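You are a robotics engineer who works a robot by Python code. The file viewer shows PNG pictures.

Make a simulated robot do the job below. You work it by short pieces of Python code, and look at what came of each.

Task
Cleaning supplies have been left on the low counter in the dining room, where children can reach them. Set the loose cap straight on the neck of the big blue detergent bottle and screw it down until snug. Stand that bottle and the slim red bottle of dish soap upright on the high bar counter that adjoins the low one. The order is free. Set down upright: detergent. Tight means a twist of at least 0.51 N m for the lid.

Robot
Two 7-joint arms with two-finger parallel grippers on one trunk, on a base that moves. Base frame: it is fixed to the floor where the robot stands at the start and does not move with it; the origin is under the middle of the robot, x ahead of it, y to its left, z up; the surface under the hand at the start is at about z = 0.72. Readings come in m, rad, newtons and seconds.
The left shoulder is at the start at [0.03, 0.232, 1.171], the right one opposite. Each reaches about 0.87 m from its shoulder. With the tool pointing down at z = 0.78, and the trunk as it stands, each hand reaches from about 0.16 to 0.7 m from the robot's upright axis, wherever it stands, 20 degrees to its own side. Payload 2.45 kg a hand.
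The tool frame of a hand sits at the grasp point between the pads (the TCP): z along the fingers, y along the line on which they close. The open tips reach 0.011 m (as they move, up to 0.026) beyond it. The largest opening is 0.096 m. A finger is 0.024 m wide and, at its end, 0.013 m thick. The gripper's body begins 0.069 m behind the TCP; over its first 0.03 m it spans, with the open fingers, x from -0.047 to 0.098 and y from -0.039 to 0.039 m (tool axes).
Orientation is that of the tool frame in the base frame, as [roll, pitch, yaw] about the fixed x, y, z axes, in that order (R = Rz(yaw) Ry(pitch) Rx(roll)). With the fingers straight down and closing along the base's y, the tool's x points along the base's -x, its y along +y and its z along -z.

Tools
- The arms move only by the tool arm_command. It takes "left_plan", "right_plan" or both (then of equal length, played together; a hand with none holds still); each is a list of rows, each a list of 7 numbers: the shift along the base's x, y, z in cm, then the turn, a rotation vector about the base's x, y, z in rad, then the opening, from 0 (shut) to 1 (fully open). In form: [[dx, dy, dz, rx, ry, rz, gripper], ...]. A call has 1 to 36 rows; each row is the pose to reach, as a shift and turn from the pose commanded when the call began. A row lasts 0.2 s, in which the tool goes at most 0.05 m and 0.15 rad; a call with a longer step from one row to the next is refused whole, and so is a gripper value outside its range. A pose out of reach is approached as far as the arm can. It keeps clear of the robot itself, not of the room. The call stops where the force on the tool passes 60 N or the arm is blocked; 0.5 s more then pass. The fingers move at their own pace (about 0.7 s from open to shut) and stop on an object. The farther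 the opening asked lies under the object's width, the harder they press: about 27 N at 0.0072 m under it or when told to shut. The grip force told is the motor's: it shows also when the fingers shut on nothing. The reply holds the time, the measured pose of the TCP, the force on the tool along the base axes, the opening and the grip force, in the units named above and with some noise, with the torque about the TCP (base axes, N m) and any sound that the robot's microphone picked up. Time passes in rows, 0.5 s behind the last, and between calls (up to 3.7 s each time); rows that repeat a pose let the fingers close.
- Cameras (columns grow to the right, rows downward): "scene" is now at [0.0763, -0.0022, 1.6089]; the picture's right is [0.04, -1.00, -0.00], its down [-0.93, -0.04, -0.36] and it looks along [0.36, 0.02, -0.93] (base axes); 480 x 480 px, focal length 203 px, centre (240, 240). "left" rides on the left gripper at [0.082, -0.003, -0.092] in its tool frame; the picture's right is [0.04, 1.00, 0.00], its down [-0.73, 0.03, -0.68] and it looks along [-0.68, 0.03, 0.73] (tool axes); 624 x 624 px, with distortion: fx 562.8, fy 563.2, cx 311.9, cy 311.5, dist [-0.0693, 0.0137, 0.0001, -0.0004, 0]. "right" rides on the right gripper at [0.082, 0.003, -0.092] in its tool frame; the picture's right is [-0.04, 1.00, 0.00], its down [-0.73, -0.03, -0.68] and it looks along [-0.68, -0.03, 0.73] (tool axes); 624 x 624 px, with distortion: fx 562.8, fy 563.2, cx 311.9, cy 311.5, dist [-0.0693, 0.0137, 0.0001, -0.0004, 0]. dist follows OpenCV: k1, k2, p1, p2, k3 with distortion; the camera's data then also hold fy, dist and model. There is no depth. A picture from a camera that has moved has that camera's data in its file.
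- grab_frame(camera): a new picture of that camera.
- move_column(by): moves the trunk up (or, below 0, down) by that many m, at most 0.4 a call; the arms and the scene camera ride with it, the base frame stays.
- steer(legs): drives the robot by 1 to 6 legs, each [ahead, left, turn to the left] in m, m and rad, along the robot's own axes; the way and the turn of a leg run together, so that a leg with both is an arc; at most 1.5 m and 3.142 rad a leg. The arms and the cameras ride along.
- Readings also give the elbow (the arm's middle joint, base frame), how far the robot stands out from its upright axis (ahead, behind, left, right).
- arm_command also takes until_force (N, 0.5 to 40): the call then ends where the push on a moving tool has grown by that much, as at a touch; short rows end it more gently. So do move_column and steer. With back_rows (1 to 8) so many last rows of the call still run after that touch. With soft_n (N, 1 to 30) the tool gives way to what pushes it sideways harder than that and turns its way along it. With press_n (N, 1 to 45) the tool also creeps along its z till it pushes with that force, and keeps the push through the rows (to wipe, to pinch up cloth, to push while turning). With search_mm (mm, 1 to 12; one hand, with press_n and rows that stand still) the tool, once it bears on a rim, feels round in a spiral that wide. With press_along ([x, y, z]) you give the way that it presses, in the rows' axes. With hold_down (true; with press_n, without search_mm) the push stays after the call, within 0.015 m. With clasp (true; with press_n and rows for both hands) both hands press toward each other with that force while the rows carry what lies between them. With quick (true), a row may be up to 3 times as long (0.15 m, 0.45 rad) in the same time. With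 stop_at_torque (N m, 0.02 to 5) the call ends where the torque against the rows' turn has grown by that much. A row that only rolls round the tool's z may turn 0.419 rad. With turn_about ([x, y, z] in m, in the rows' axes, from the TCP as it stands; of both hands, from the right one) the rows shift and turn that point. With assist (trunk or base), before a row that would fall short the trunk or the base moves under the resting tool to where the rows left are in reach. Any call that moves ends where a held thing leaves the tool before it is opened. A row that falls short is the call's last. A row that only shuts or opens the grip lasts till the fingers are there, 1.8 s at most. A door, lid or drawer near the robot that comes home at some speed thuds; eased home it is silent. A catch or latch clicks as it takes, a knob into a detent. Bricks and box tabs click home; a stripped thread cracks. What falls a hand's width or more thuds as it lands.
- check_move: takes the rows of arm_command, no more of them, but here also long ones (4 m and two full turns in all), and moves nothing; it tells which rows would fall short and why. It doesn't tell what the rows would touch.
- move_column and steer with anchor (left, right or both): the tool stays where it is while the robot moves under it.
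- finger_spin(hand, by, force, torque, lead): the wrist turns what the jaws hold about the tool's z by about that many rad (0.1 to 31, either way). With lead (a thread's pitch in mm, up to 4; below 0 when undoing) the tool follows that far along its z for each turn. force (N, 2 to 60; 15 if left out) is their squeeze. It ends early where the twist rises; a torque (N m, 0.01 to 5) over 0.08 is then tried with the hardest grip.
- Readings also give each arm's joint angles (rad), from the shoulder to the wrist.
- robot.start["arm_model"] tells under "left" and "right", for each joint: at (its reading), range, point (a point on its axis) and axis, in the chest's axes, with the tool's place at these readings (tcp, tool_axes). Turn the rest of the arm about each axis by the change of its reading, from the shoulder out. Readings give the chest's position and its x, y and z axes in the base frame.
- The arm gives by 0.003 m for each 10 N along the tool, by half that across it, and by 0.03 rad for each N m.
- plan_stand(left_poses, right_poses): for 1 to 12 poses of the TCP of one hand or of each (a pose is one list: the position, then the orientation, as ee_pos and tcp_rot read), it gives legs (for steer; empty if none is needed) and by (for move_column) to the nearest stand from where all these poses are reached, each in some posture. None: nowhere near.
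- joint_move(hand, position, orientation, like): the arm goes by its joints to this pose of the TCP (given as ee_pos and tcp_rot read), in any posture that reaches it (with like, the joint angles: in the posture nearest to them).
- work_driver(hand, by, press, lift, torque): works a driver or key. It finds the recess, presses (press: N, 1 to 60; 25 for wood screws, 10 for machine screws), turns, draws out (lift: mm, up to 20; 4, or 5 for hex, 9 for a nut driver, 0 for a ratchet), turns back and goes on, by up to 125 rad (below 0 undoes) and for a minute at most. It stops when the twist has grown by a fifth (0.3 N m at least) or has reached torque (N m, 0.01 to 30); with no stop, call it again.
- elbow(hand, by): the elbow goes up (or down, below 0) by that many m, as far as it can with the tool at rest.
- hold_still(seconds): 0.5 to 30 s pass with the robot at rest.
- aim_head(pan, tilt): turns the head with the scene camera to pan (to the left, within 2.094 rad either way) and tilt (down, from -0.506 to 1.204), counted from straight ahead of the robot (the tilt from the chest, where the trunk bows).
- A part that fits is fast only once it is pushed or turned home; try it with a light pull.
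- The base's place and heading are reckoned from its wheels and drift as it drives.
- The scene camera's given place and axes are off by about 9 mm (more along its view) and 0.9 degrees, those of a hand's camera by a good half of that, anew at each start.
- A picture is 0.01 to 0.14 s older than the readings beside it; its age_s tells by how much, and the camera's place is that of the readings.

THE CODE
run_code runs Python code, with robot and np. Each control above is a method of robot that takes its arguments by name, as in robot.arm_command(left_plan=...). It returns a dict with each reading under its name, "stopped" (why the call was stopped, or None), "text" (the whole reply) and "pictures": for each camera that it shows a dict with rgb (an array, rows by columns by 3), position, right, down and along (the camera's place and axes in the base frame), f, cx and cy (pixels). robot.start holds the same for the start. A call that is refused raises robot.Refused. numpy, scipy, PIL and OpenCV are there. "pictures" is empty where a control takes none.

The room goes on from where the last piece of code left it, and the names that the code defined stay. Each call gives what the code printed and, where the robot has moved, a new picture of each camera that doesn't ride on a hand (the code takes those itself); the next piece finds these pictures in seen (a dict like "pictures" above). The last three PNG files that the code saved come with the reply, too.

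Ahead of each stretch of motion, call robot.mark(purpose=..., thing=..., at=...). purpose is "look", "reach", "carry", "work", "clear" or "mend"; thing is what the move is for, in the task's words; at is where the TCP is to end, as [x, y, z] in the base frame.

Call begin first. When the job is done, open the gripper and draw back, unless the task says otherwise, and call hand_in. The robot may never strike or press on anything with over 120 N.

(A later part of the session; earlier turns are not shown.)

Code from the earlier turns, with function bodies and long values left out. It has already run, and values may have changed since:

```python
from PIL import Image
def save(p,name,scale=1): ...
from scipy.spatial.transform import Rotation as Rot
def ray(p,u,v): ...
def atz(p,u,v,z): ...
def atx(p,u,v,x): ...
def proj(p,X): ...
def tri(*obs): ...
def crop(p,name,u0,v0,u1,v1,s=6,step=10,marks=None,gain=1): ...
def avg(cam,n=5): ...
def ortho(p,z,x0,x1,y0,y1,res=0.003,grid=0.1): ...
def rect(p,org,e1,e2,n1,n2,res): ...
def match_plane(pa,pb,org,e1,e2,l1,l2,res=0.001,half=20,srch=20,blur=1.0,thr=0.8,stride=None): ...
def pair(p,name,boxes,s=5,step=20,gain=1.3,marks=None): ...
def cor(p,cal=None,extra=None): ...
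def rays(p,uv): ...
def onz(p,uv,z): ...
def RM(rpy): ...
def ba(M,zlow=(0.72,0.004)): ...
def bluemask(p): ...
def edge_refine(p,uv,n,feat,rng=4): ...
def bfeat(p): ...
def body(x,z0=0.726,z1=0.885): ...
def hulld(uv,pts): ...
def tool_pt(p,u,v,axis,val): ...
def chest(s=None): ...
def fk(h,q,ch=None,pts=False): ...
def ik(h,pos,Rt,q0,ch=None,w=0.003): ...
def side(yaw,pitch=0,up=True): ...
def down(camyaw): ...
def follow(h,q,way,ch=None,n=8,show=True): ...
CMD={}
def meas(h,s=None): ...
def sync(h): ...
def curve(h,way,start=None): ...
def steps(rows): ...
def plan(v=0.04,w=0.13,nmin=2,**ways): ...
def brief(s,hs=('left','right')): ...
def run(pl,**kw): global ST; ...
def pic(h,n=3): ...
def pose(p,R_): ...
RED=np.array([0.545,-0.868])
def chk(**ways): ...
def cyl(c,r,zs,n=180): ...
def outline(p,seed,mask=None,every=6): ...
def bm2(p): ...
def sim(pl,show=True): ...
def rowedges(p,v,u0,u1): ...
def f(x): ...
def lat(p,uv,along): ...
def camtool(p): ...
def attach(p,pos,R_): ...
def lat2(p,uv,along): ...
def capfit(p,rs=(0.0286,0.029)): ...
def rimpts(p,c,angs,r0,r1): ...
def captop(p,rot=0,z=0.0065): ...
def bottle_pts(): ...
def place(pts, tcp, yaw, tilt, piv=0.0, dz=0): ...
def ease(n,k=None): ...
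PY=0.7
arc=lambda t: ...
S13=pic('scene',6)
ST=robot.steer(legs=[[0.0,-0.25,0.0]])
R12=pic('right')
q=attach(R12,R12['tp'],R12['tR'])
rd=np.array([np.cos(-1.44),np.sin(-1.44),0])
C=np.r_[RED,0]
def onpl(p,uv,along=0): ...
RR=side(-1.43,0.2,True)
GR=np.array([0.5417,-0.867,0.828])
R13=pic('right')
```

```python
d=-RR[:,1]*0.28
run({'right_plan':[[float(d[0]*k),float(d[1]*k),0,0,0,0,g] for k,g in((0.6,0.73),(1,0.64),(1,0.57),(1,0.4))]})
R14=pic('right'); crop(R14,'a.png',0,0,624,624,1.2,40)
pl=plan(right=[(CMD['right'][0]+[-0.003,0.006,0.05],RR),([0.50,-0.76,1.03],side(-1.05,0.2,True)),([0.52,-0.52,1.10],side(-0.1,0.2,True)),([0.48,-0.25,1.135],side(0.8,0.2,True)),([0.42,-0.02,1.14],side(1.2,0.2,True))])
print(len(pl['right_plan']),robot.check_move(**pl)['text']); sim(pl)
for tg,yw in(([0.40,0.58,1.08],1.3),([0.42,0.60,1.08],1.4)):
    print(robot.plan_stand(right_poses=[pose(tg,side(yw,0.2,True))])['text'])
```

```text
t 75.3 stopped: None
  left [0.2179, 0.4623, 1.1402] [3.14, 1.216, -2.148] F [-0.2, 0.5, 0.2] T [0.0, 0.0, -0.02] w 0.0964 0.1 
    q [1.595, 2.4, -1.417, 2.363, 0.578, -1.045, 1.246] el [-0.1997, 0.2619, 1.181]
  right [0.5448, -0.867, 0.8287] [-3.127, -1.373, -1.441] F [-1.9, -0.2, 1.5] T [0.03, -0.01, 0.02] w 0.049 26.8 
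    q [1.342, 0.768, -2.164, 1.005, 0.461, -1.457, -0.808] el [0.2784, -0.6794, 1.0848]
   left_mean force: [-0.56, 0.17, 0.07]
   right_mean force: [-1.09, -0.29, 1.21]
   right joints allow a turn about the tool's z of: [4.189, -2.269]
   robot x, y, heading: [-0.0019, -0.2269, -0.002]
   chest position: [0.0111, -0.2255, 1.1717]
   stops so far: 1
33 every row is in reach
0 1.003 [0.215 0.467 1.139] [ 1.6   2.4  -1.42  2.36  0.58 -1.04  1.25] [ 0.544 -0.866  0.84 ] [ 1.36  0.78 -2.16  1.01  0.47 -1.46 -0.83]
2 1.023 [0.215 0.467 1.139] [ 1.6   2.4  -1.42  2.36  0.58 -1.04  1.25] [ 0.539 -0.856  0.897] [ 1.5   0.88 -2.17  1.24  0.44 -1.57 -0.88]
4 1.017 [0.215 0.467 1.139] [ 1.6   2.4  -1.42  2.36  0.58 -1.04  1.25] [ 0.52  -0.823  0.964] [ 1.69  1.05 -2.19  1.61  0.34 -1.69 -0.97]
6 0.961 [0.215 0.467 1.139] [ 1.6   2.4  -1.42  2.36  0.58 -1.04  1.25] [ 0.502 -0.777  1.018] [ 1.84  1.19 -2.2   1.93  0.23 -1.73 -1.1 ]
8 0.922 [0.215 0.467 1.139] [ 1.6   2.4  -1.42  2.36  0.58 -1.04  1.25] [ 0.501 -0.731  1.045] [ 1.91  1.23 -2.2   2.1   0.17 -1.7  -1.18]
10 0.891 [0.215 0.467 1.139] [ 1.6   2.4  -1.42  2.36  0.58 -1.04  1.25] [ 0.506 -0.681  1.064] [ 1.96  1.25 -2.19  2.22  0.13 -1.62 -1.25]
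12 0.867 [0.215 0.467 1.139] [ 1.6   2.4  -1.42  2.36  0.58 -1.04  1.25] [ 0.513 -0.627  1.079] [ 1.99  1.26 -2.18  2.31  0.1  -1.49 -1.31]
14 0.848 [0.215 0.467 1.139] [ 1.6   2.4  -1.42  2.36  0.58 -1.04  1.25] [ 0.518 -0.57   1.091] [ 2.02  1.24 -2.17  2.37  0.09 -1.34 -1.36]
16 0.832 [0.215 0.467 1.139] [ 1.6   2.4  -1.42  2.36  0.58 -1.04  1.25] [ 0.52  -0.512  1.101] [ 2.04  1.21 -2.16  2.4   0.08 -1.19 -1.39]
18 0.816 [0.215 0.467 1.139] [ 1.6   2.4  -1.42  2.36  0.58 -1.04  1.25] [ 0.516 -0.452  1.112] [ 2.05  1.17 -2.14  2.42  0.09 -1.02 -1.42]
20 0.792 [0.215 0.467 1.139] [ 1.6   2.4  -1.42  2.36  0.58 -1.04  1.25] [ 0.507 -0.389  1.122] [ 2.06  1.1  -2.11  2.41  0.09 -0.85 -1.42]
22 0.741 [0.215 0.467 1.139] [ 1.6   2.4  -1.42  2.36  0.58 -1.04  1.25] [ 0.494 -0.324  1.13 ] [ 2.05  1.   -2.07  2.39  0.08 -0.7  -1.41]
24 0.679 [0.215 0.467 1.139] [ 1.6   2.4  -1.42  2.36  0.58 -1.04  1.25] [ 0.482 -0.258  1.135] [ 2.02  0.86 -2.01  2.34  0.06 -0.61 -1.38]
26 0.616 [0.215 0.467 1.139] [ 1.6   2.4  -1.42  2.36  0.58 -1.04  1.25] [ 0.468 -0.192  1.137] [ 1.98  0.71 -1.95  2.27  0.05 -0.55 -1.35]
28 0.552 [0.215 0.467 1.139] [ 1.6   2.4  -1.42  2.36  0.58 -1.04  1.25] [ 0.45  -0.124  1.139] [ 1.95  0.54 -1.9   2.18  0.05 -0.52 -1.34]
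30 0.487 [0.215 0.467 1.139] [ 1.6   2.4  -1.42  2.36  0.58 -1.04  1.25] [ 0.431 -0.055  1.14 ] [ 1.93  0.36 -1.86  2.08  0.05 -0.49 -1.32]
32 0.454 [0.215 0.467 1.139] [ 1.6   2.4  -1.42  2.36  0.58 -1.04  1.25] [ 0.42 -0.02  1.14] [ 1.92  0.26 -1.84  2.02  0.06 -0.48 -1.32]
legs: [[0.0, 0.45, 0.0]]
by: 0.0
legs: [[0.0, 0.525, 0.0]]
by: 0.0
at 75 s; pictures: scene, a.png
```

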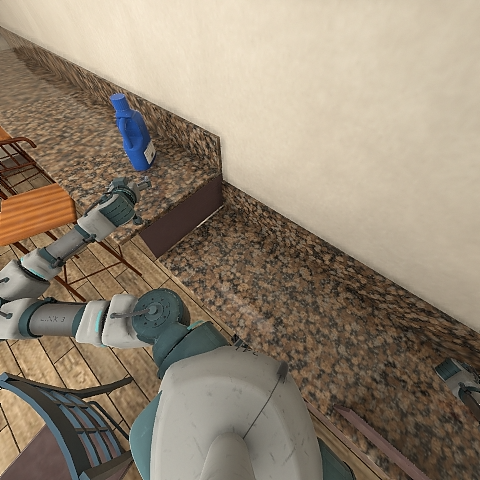

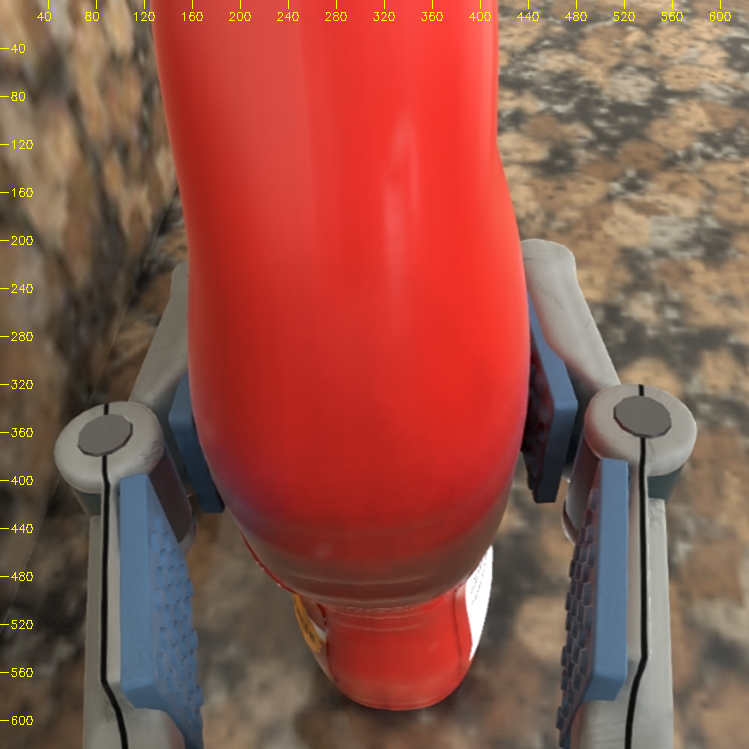

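```python
pl=plan(right=[(CMD['right'][0]+[-0.003,0.006,0.05],RR),([0.50,-0.76,1.02],side(-1.0,0.2,True)),([0.515,-0.52,1.09],side(-0.2,0.2,True)),([0.50,-0.25,1.13],side(0.55,0.2,True)),([0.48,0.035,1.135],side(1.1,0.2,True))])
t=robot.check_move(**pl)['text']; print(len(pl['right_plan']),t); assert t.startswith('every row')
robot.mark(purpose='carry',thing='slim red bottle of dish soap',at=[0.42,0.595,1.075])
run(pl)
R15=pic('right'); Image.fromarray(np.hstack([R14['rgb'],R15['rgb']])).save('a.png')
S14=pic('scene',6); save(S14,'b.png',2.2)
print('chair top',tri((cor(S13),29,441),(cor(S14),3,373)),'foot',atz(cor(S14),131,380,0))
```

```text
32 every row is in reach
t 82.2 stopped: None
  left [0.2186, 0.4636, 1.1379] [3.14, 1.213, -2.149] F [0.1, -0.1, 0.9] T [0.0, 0.0, 0.03] w 0.0964 0.0 
    q [1.585, 2.403, -1.408, 2.374, 0.578, -1.049, 1.257] el [-0.2037, 0.2566, 1.1832]
  right [0.4818, 0.0385, 1.1349] [-3.136, -1.364, 1.1] F [-0.5, -0.2, -5.8] T [0.0, -0.01, 0.01] w 0.049 27.0 
    q [1.869, 0.079, -1.81, 1.728, 0.178, -0.475, -1.417] el [0.3638, -0.4561, 1.2516]
   right joints allow a turn about the tool's z of: [3.84, -2.793]
   robot x, y, heading: [-0.0019, -0.2269, -0.002]
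   chest position: [0.0108, -0.2216, 1.173]
   stops so far: 1
chair top (array([-0.4193,  0.3576,  0.8684]), [0.0007, 0.0007]) foot [-0.4403  0.3123  0.    ]
at 82 s; pictures: scene, a.png, b.png
```

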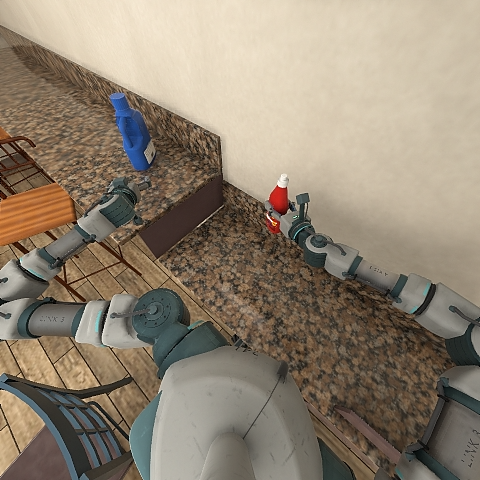

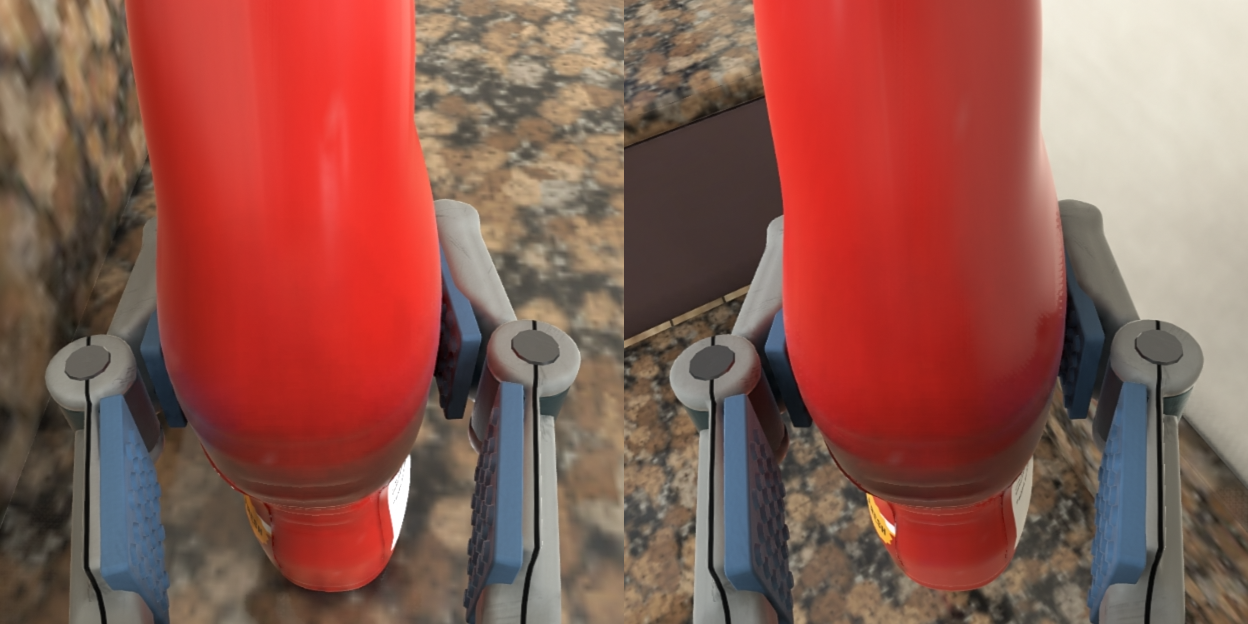

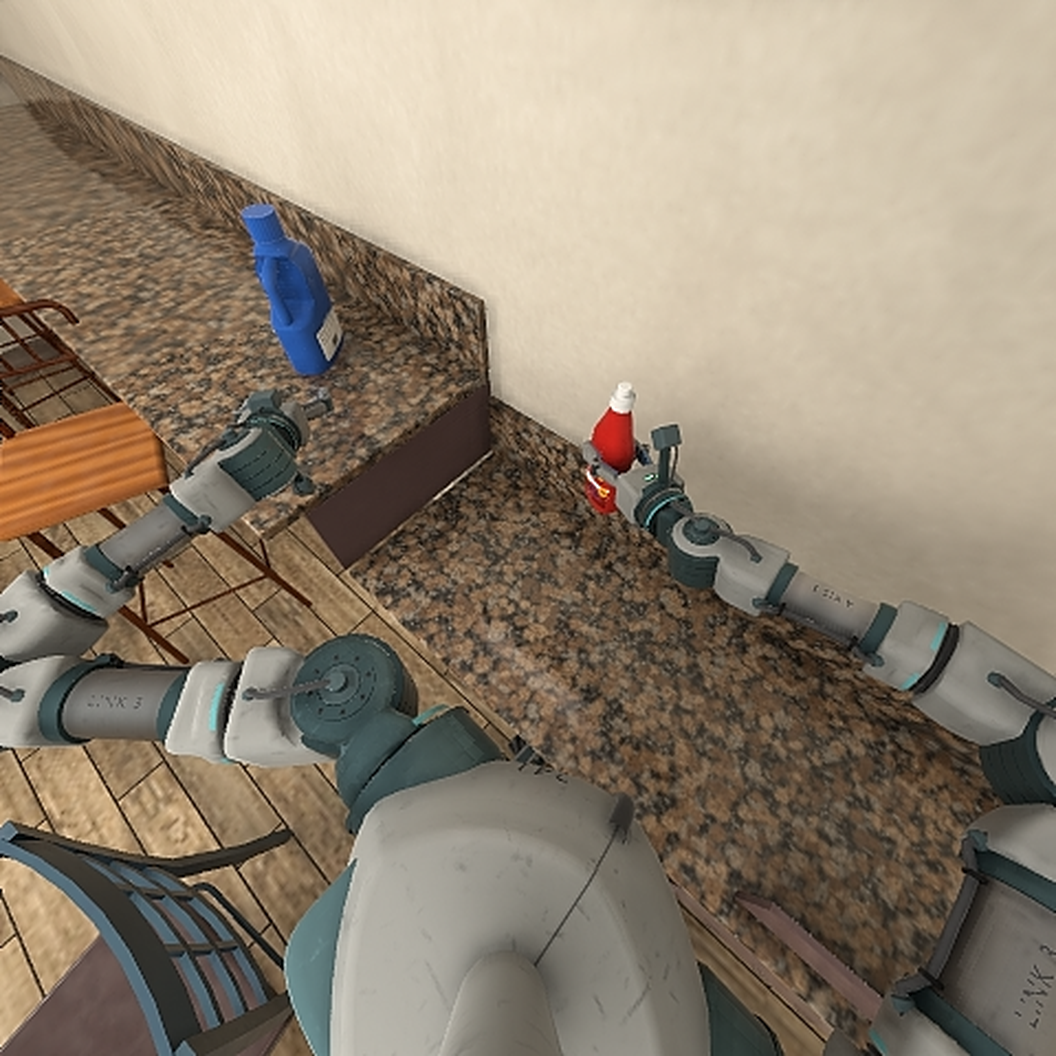

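```python
ST=robot.steer(legs=[[0.028,0.41,0.18]]); brief(ST)
for h in('left','right'): sync(h)
R16=pic('right'); save(R16,'a.png',1.2)
S15=pic('scene',6); q=cor(S15)
crop(S15,'b.png',0,0,480,480,2.2,40,marks=proj(q,np.vstack([cyl([0.42,0.595],0.04,[0.966],30),place(bottle_pts(),np.array([0.393,0.766,1.072]),PY,0),np.linspace([0.065,0.455,0.962],[0.624,0.472,0.962],20)])))
```

```text
t 85.3 stopped: None
  left [0.0916, 0.9059, 1.138] [3.142, 1.214, -1.974] F [0.0, -0.2, -0.4] T [-0.02, 0.0, 0.0] w 0.0964 0.1 
    q [1.585, 2.403, -1.408, 2.372, 0.578, -1.047, 1.257] el [-0.2893, 0.6303, 1.1827]
  right [0.4246, 0.5322, 1.1336] [-3.139, -1.363, 1.276] F [-0.1, 0.0, -5.1] T [0.02, 0.01, -0.01] w 0.049 26.8 
    q [1.869, 0.077, -1.81, 1.728, 0.18, -0.476, -1.417] el [0.3984, 0.0243, 1.2498]
   robot x, y, heading: [-0.0022, 0.1894, 0.169]
   chest position: [0.007, 0.1936, 1.1713]
   stops so far: 1
at 85 s; pictures: scene, a.png, b.png
```

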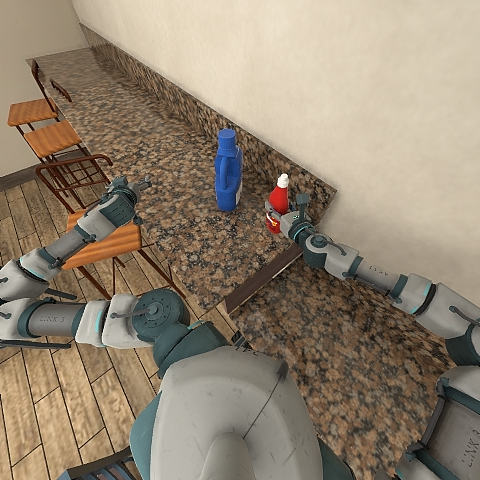

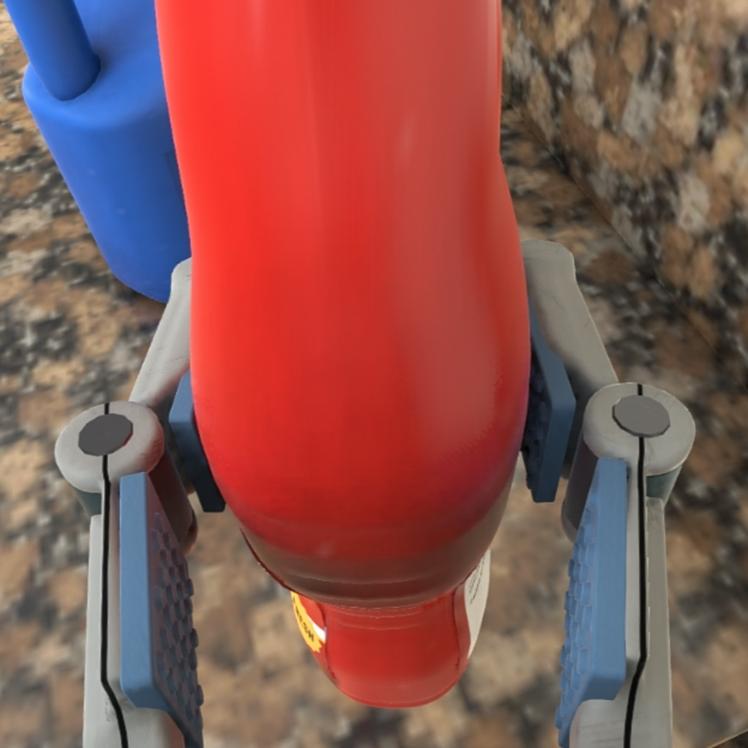

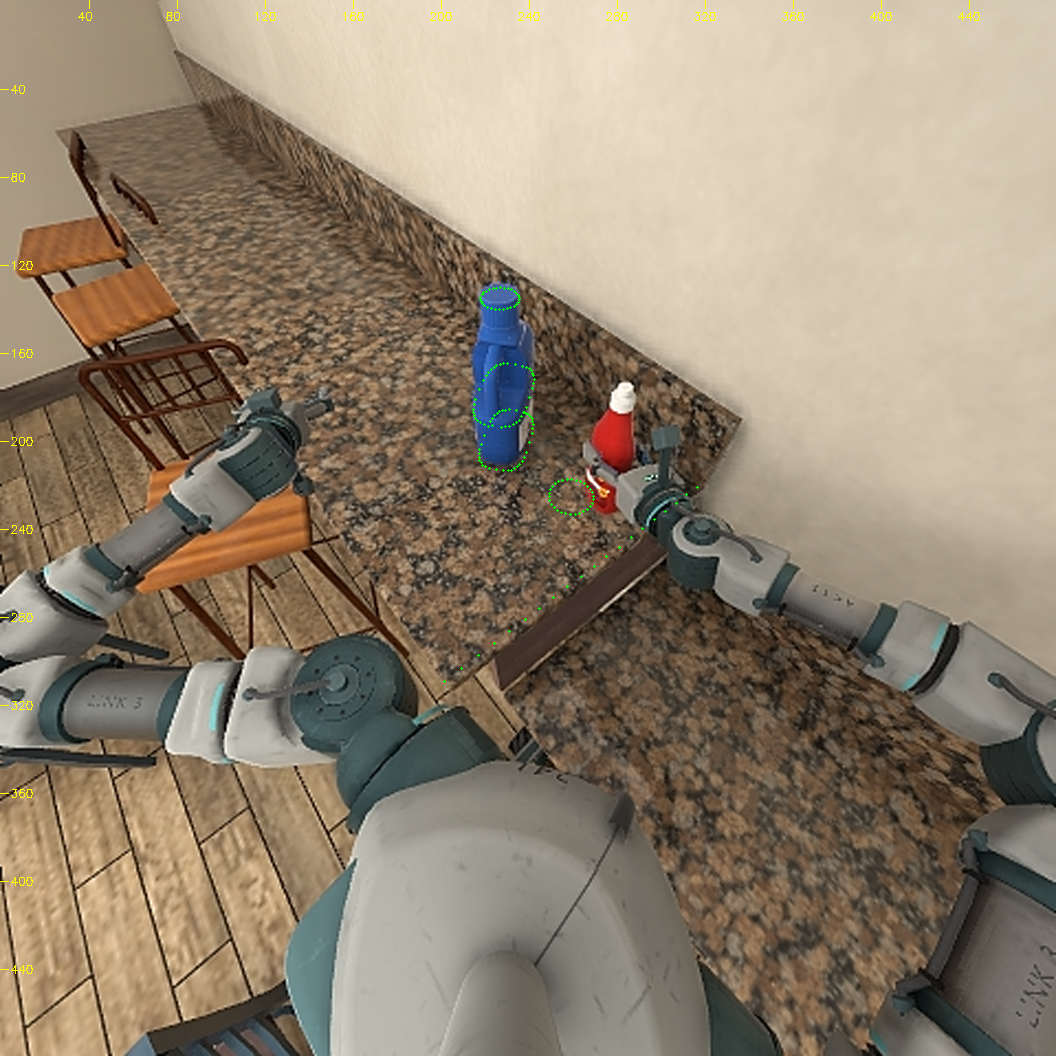

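```python
fy=1.25; fd=np.array([np.cos(fy),np.sin(fy),0]); RQ=Rot.from_rotvec(fd*0.012).as_matrix()@side(fy,0.198,True)
print(chk(right=[([0.44,0.595,1.09],RQ),([0.44,0.595,1.06],RQ)]))
run(plan(v=0.022,right=[([0.437,0.583,1.115],RQ),([0.44,0.595,1.09],RQ)]))
if not ST['stopped'] and ST['right_contact_force'][2]<-4:
    run({'right_plan':[[0,0,float(-z),0,0,0,0.4] for z in np.r_[0.3,0.6,0.9,np.arange(1.1,3.3,0.16)]]},until_force=3.5)
R17=pic('right'); save(R17,'a.png',1.2)
```

```text
every row is in reach
t 87.3 stopped: None
  left [0.0926, 0.9051, 1.1389] [3.14, 1.214, -1.974] F [-0.1, 0.2, 0.7] T [-0.01, 0.01, -0.03] w 0.0964 0.0 
    q [1.585, 2.403, -1.408, 2.375, 0.576, -1.049, 1.257] el [-0.2888, 0.6284, 1.1835]
  right [0.4411, 0.5934, 1.0911] [-3.098, -1.374, 1.207] F [-1.1, -0.8, -5.6] T [-0.03, -0.02, -0.01] w 0.049 26.7 
    q [1.737, -0.105, -1.813, 1.459, 0.101, -0.445, -1.415] el [0.3852, 0.084, 1.2071]
   right joints allow a turn about the tool's z of: [3.142, -1.92]
   robot x, y, heading: [-0.0043, 0.1858, 0.169]
   chest position: [0.0082, 0.1934, 1.1722]
   stops so far: 1
resync right
t 89.4 stopped: stopped in row 8 (right hand): the force on the tool changed by as much as was asked; the commanded pose now lies on the row's line, as far along as the tool got
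  left [0.0926, 0.905, 1.1389] [3.14, 1.214, -1.974] F [-0.2, 0.7, 0.2] T [0.01, -0.02, -0.01] w 0.0964 0.0 
    q [1.585, 2.403, -1.408, 2.374, 0.576, -1.049, 1.257] el [-0.2888, 0.6284, 1.1835]
  right [0.4393, 0.5927, 1.0786] [-3.098, -1.372, 1.21] F [0.8, -0.2, -3.9] T [0.03, 0.04, 0.0] w 0.049 27.4 
    q [1.702, -0.105, -1.813, 1.456, 0.068, -0.45, -1.415] el [0.3889, 0.0848, 1.1912]
   right joints allow a turn about the tool's z of: [3.142, -1.92]
   robot x, y, heading: [-0.0044, 0.1858, 0.169]
   chest position: [0.008, 0.1931, 1.1721]
   stops so far: 1
   stopped in row 8 (right hand): the force on the tool changed by as much as was asked; the commanded pose now lies on the row's line, as far along as the tool got
at 89 s; pictures: scene, a.png
```

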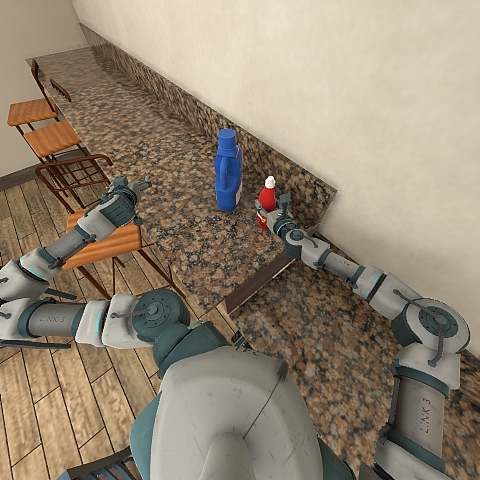

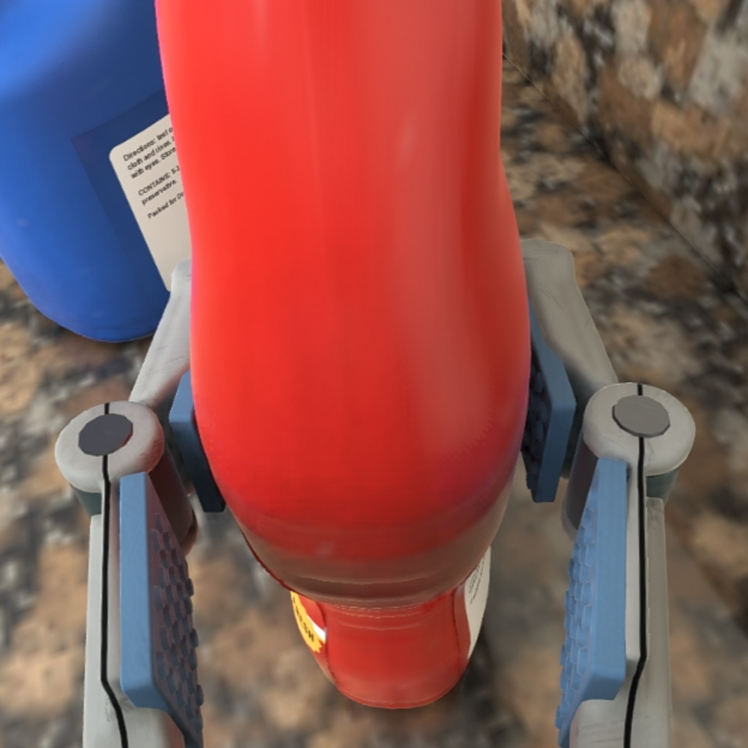

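```python
robot.mark(purpose='clear',thing='slim red bottle of dish soap',at=[0.385,0.40,1.13])
run({'right_plan':[[0,0,-0.15,0,0,0,0.4],[0,0,-0.15,0,0,0,0.56],[0,0,-0.15,0,0,0,0.9]]})
if ST['right_width']>0.08 and np.linalg.norm(ST['right_contact_force'])<3:
    p0,R0=CMD['right']
    pl=plan(v=0.035,right=[(p0-0.075*fd+[0,0,0.008],R0,1.0),([0.385,0.40,1.13],R0,1.0)])
    t=robot.check_move(**pl)['text']; assert t.startswith('every row'),t
    run(pl)
R18=pic('right'); save(R18,'a.png',1.3)
S16=pic('scene',10); crop(S16,'b.png',190,110,340,260,7,20)
```

```text
t 90.7 stopped: None
  left [0.0923, 0.9048, 1.1391] [3.139, 1.216, -1.972] F [0.4, -0.5, 0.5] T [-0.02, -0.02, -0.04] w 0.0964 0.0 
    q [1.585, 2.403, -1.41, 2.374, 0.576, -1.049, 1.257] el [-0.2888, 0.6284, 1.1835]
  right [0.438, 0.5938, 1.0781] [-3.053, -1.373, 1.162] F [-0.2, 0.3, -0.6] T [0.0, -0.02, 0.02] w 0.0866 0.0 
    q [1.696, -0.106, -1.81, 1.449, 0.068, -0.445, -1.412] el [0.3866, 0.0866, 1.1906]
   left_mean force: [-0.06, 0.11, -0.32]
   right_mean force: [0.39, 0.0, 0.05]
   right joints allow a turn about the tool's z of: [3.142, -1.92]
   robot x, y, heading: [-0.0043, 0.1858, 0.169]
   chest position: [0.0069, 0.1921, 1.1723]
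   stops so far: 1
t 93.1 stopped: None
  left [0.0924, 0.9049, 1.1391] [3.139, 1.216, -1.972] F [0.0, -0.4, 0.0] T [-0.01, 0.0, -0.01] w 0.0964 0.0 
    q [1.585, 2.402, -1.412, 2.368, 0.576, -1.045, 1.257] el [-0.2866, 0.6286, 1.1879]
  right [0.3845, 0.3995, 1.1295] [-3.059, -1.373, 1.169] F [-0.2, 0.0, 0.3] T [-0.02, 0.0, -0.01] w 0.0944 0.1 
    q [1.862, 0.428, -1.808, 2.215, 0.108, -0.654, -1.412] el [0.3983, -0.095, 1.2461]
   right joints allow a turn about the tool's z of: [4.712, -2.967]
   robot x, y, heading: [-0.0044, 0.1858, 0.169]
   chest position: [0.0081, 0.191, 1.1716]
   stops so far: 1
at 93 s; pictures: scene, a.png, b.png
```

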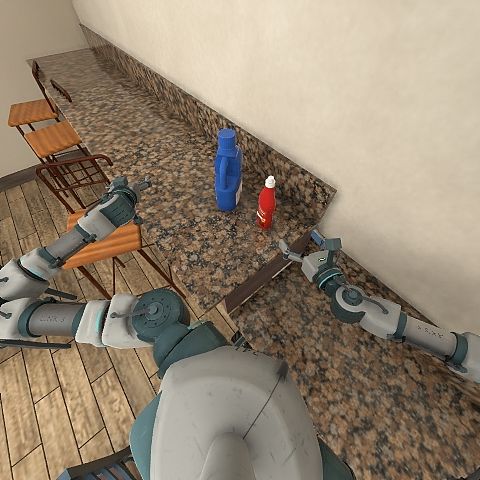

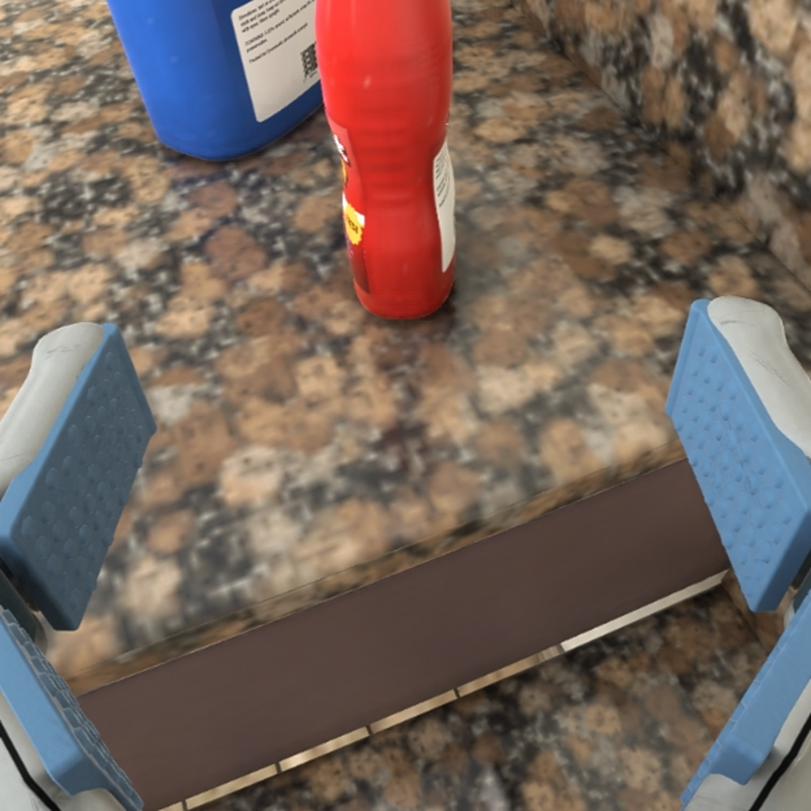

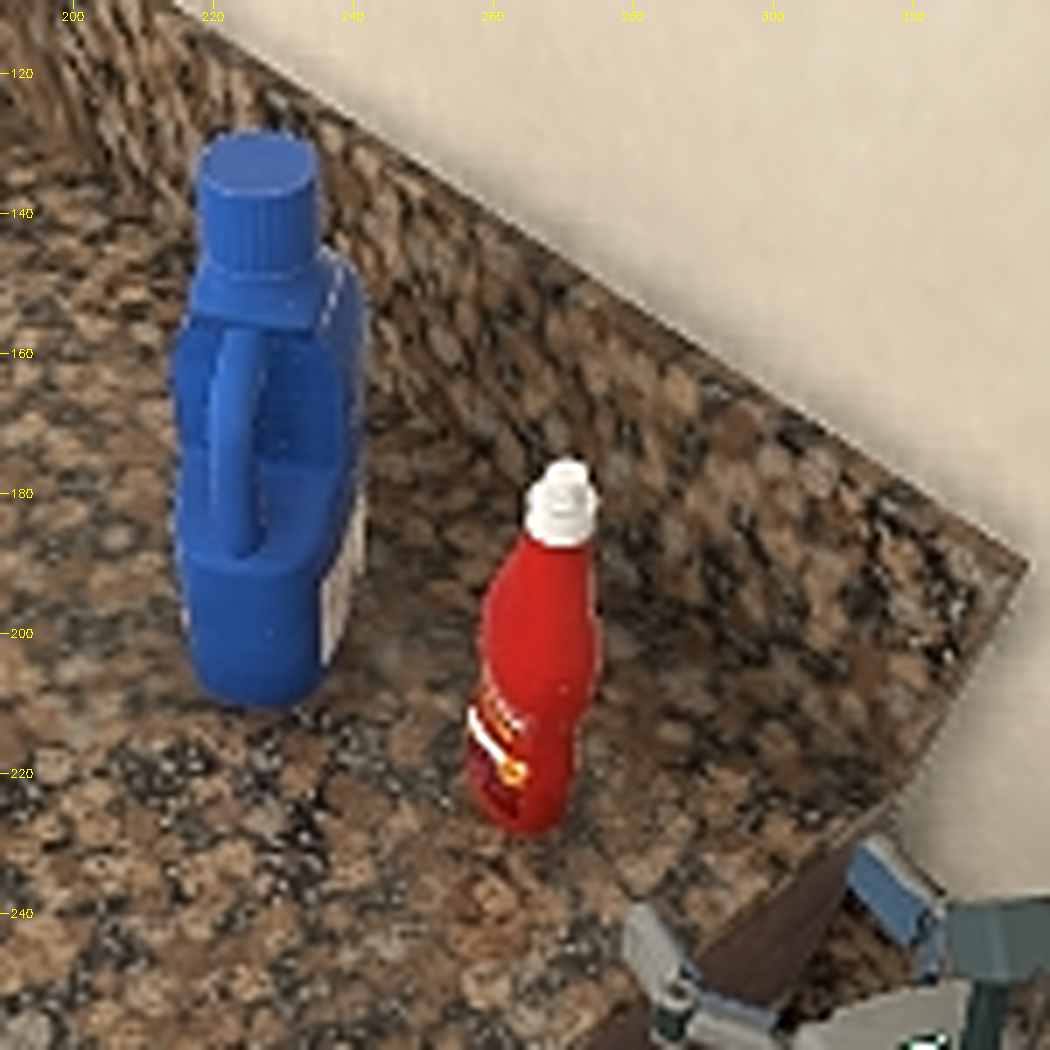

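Request:
hand_in()

```text
Handed in.
```

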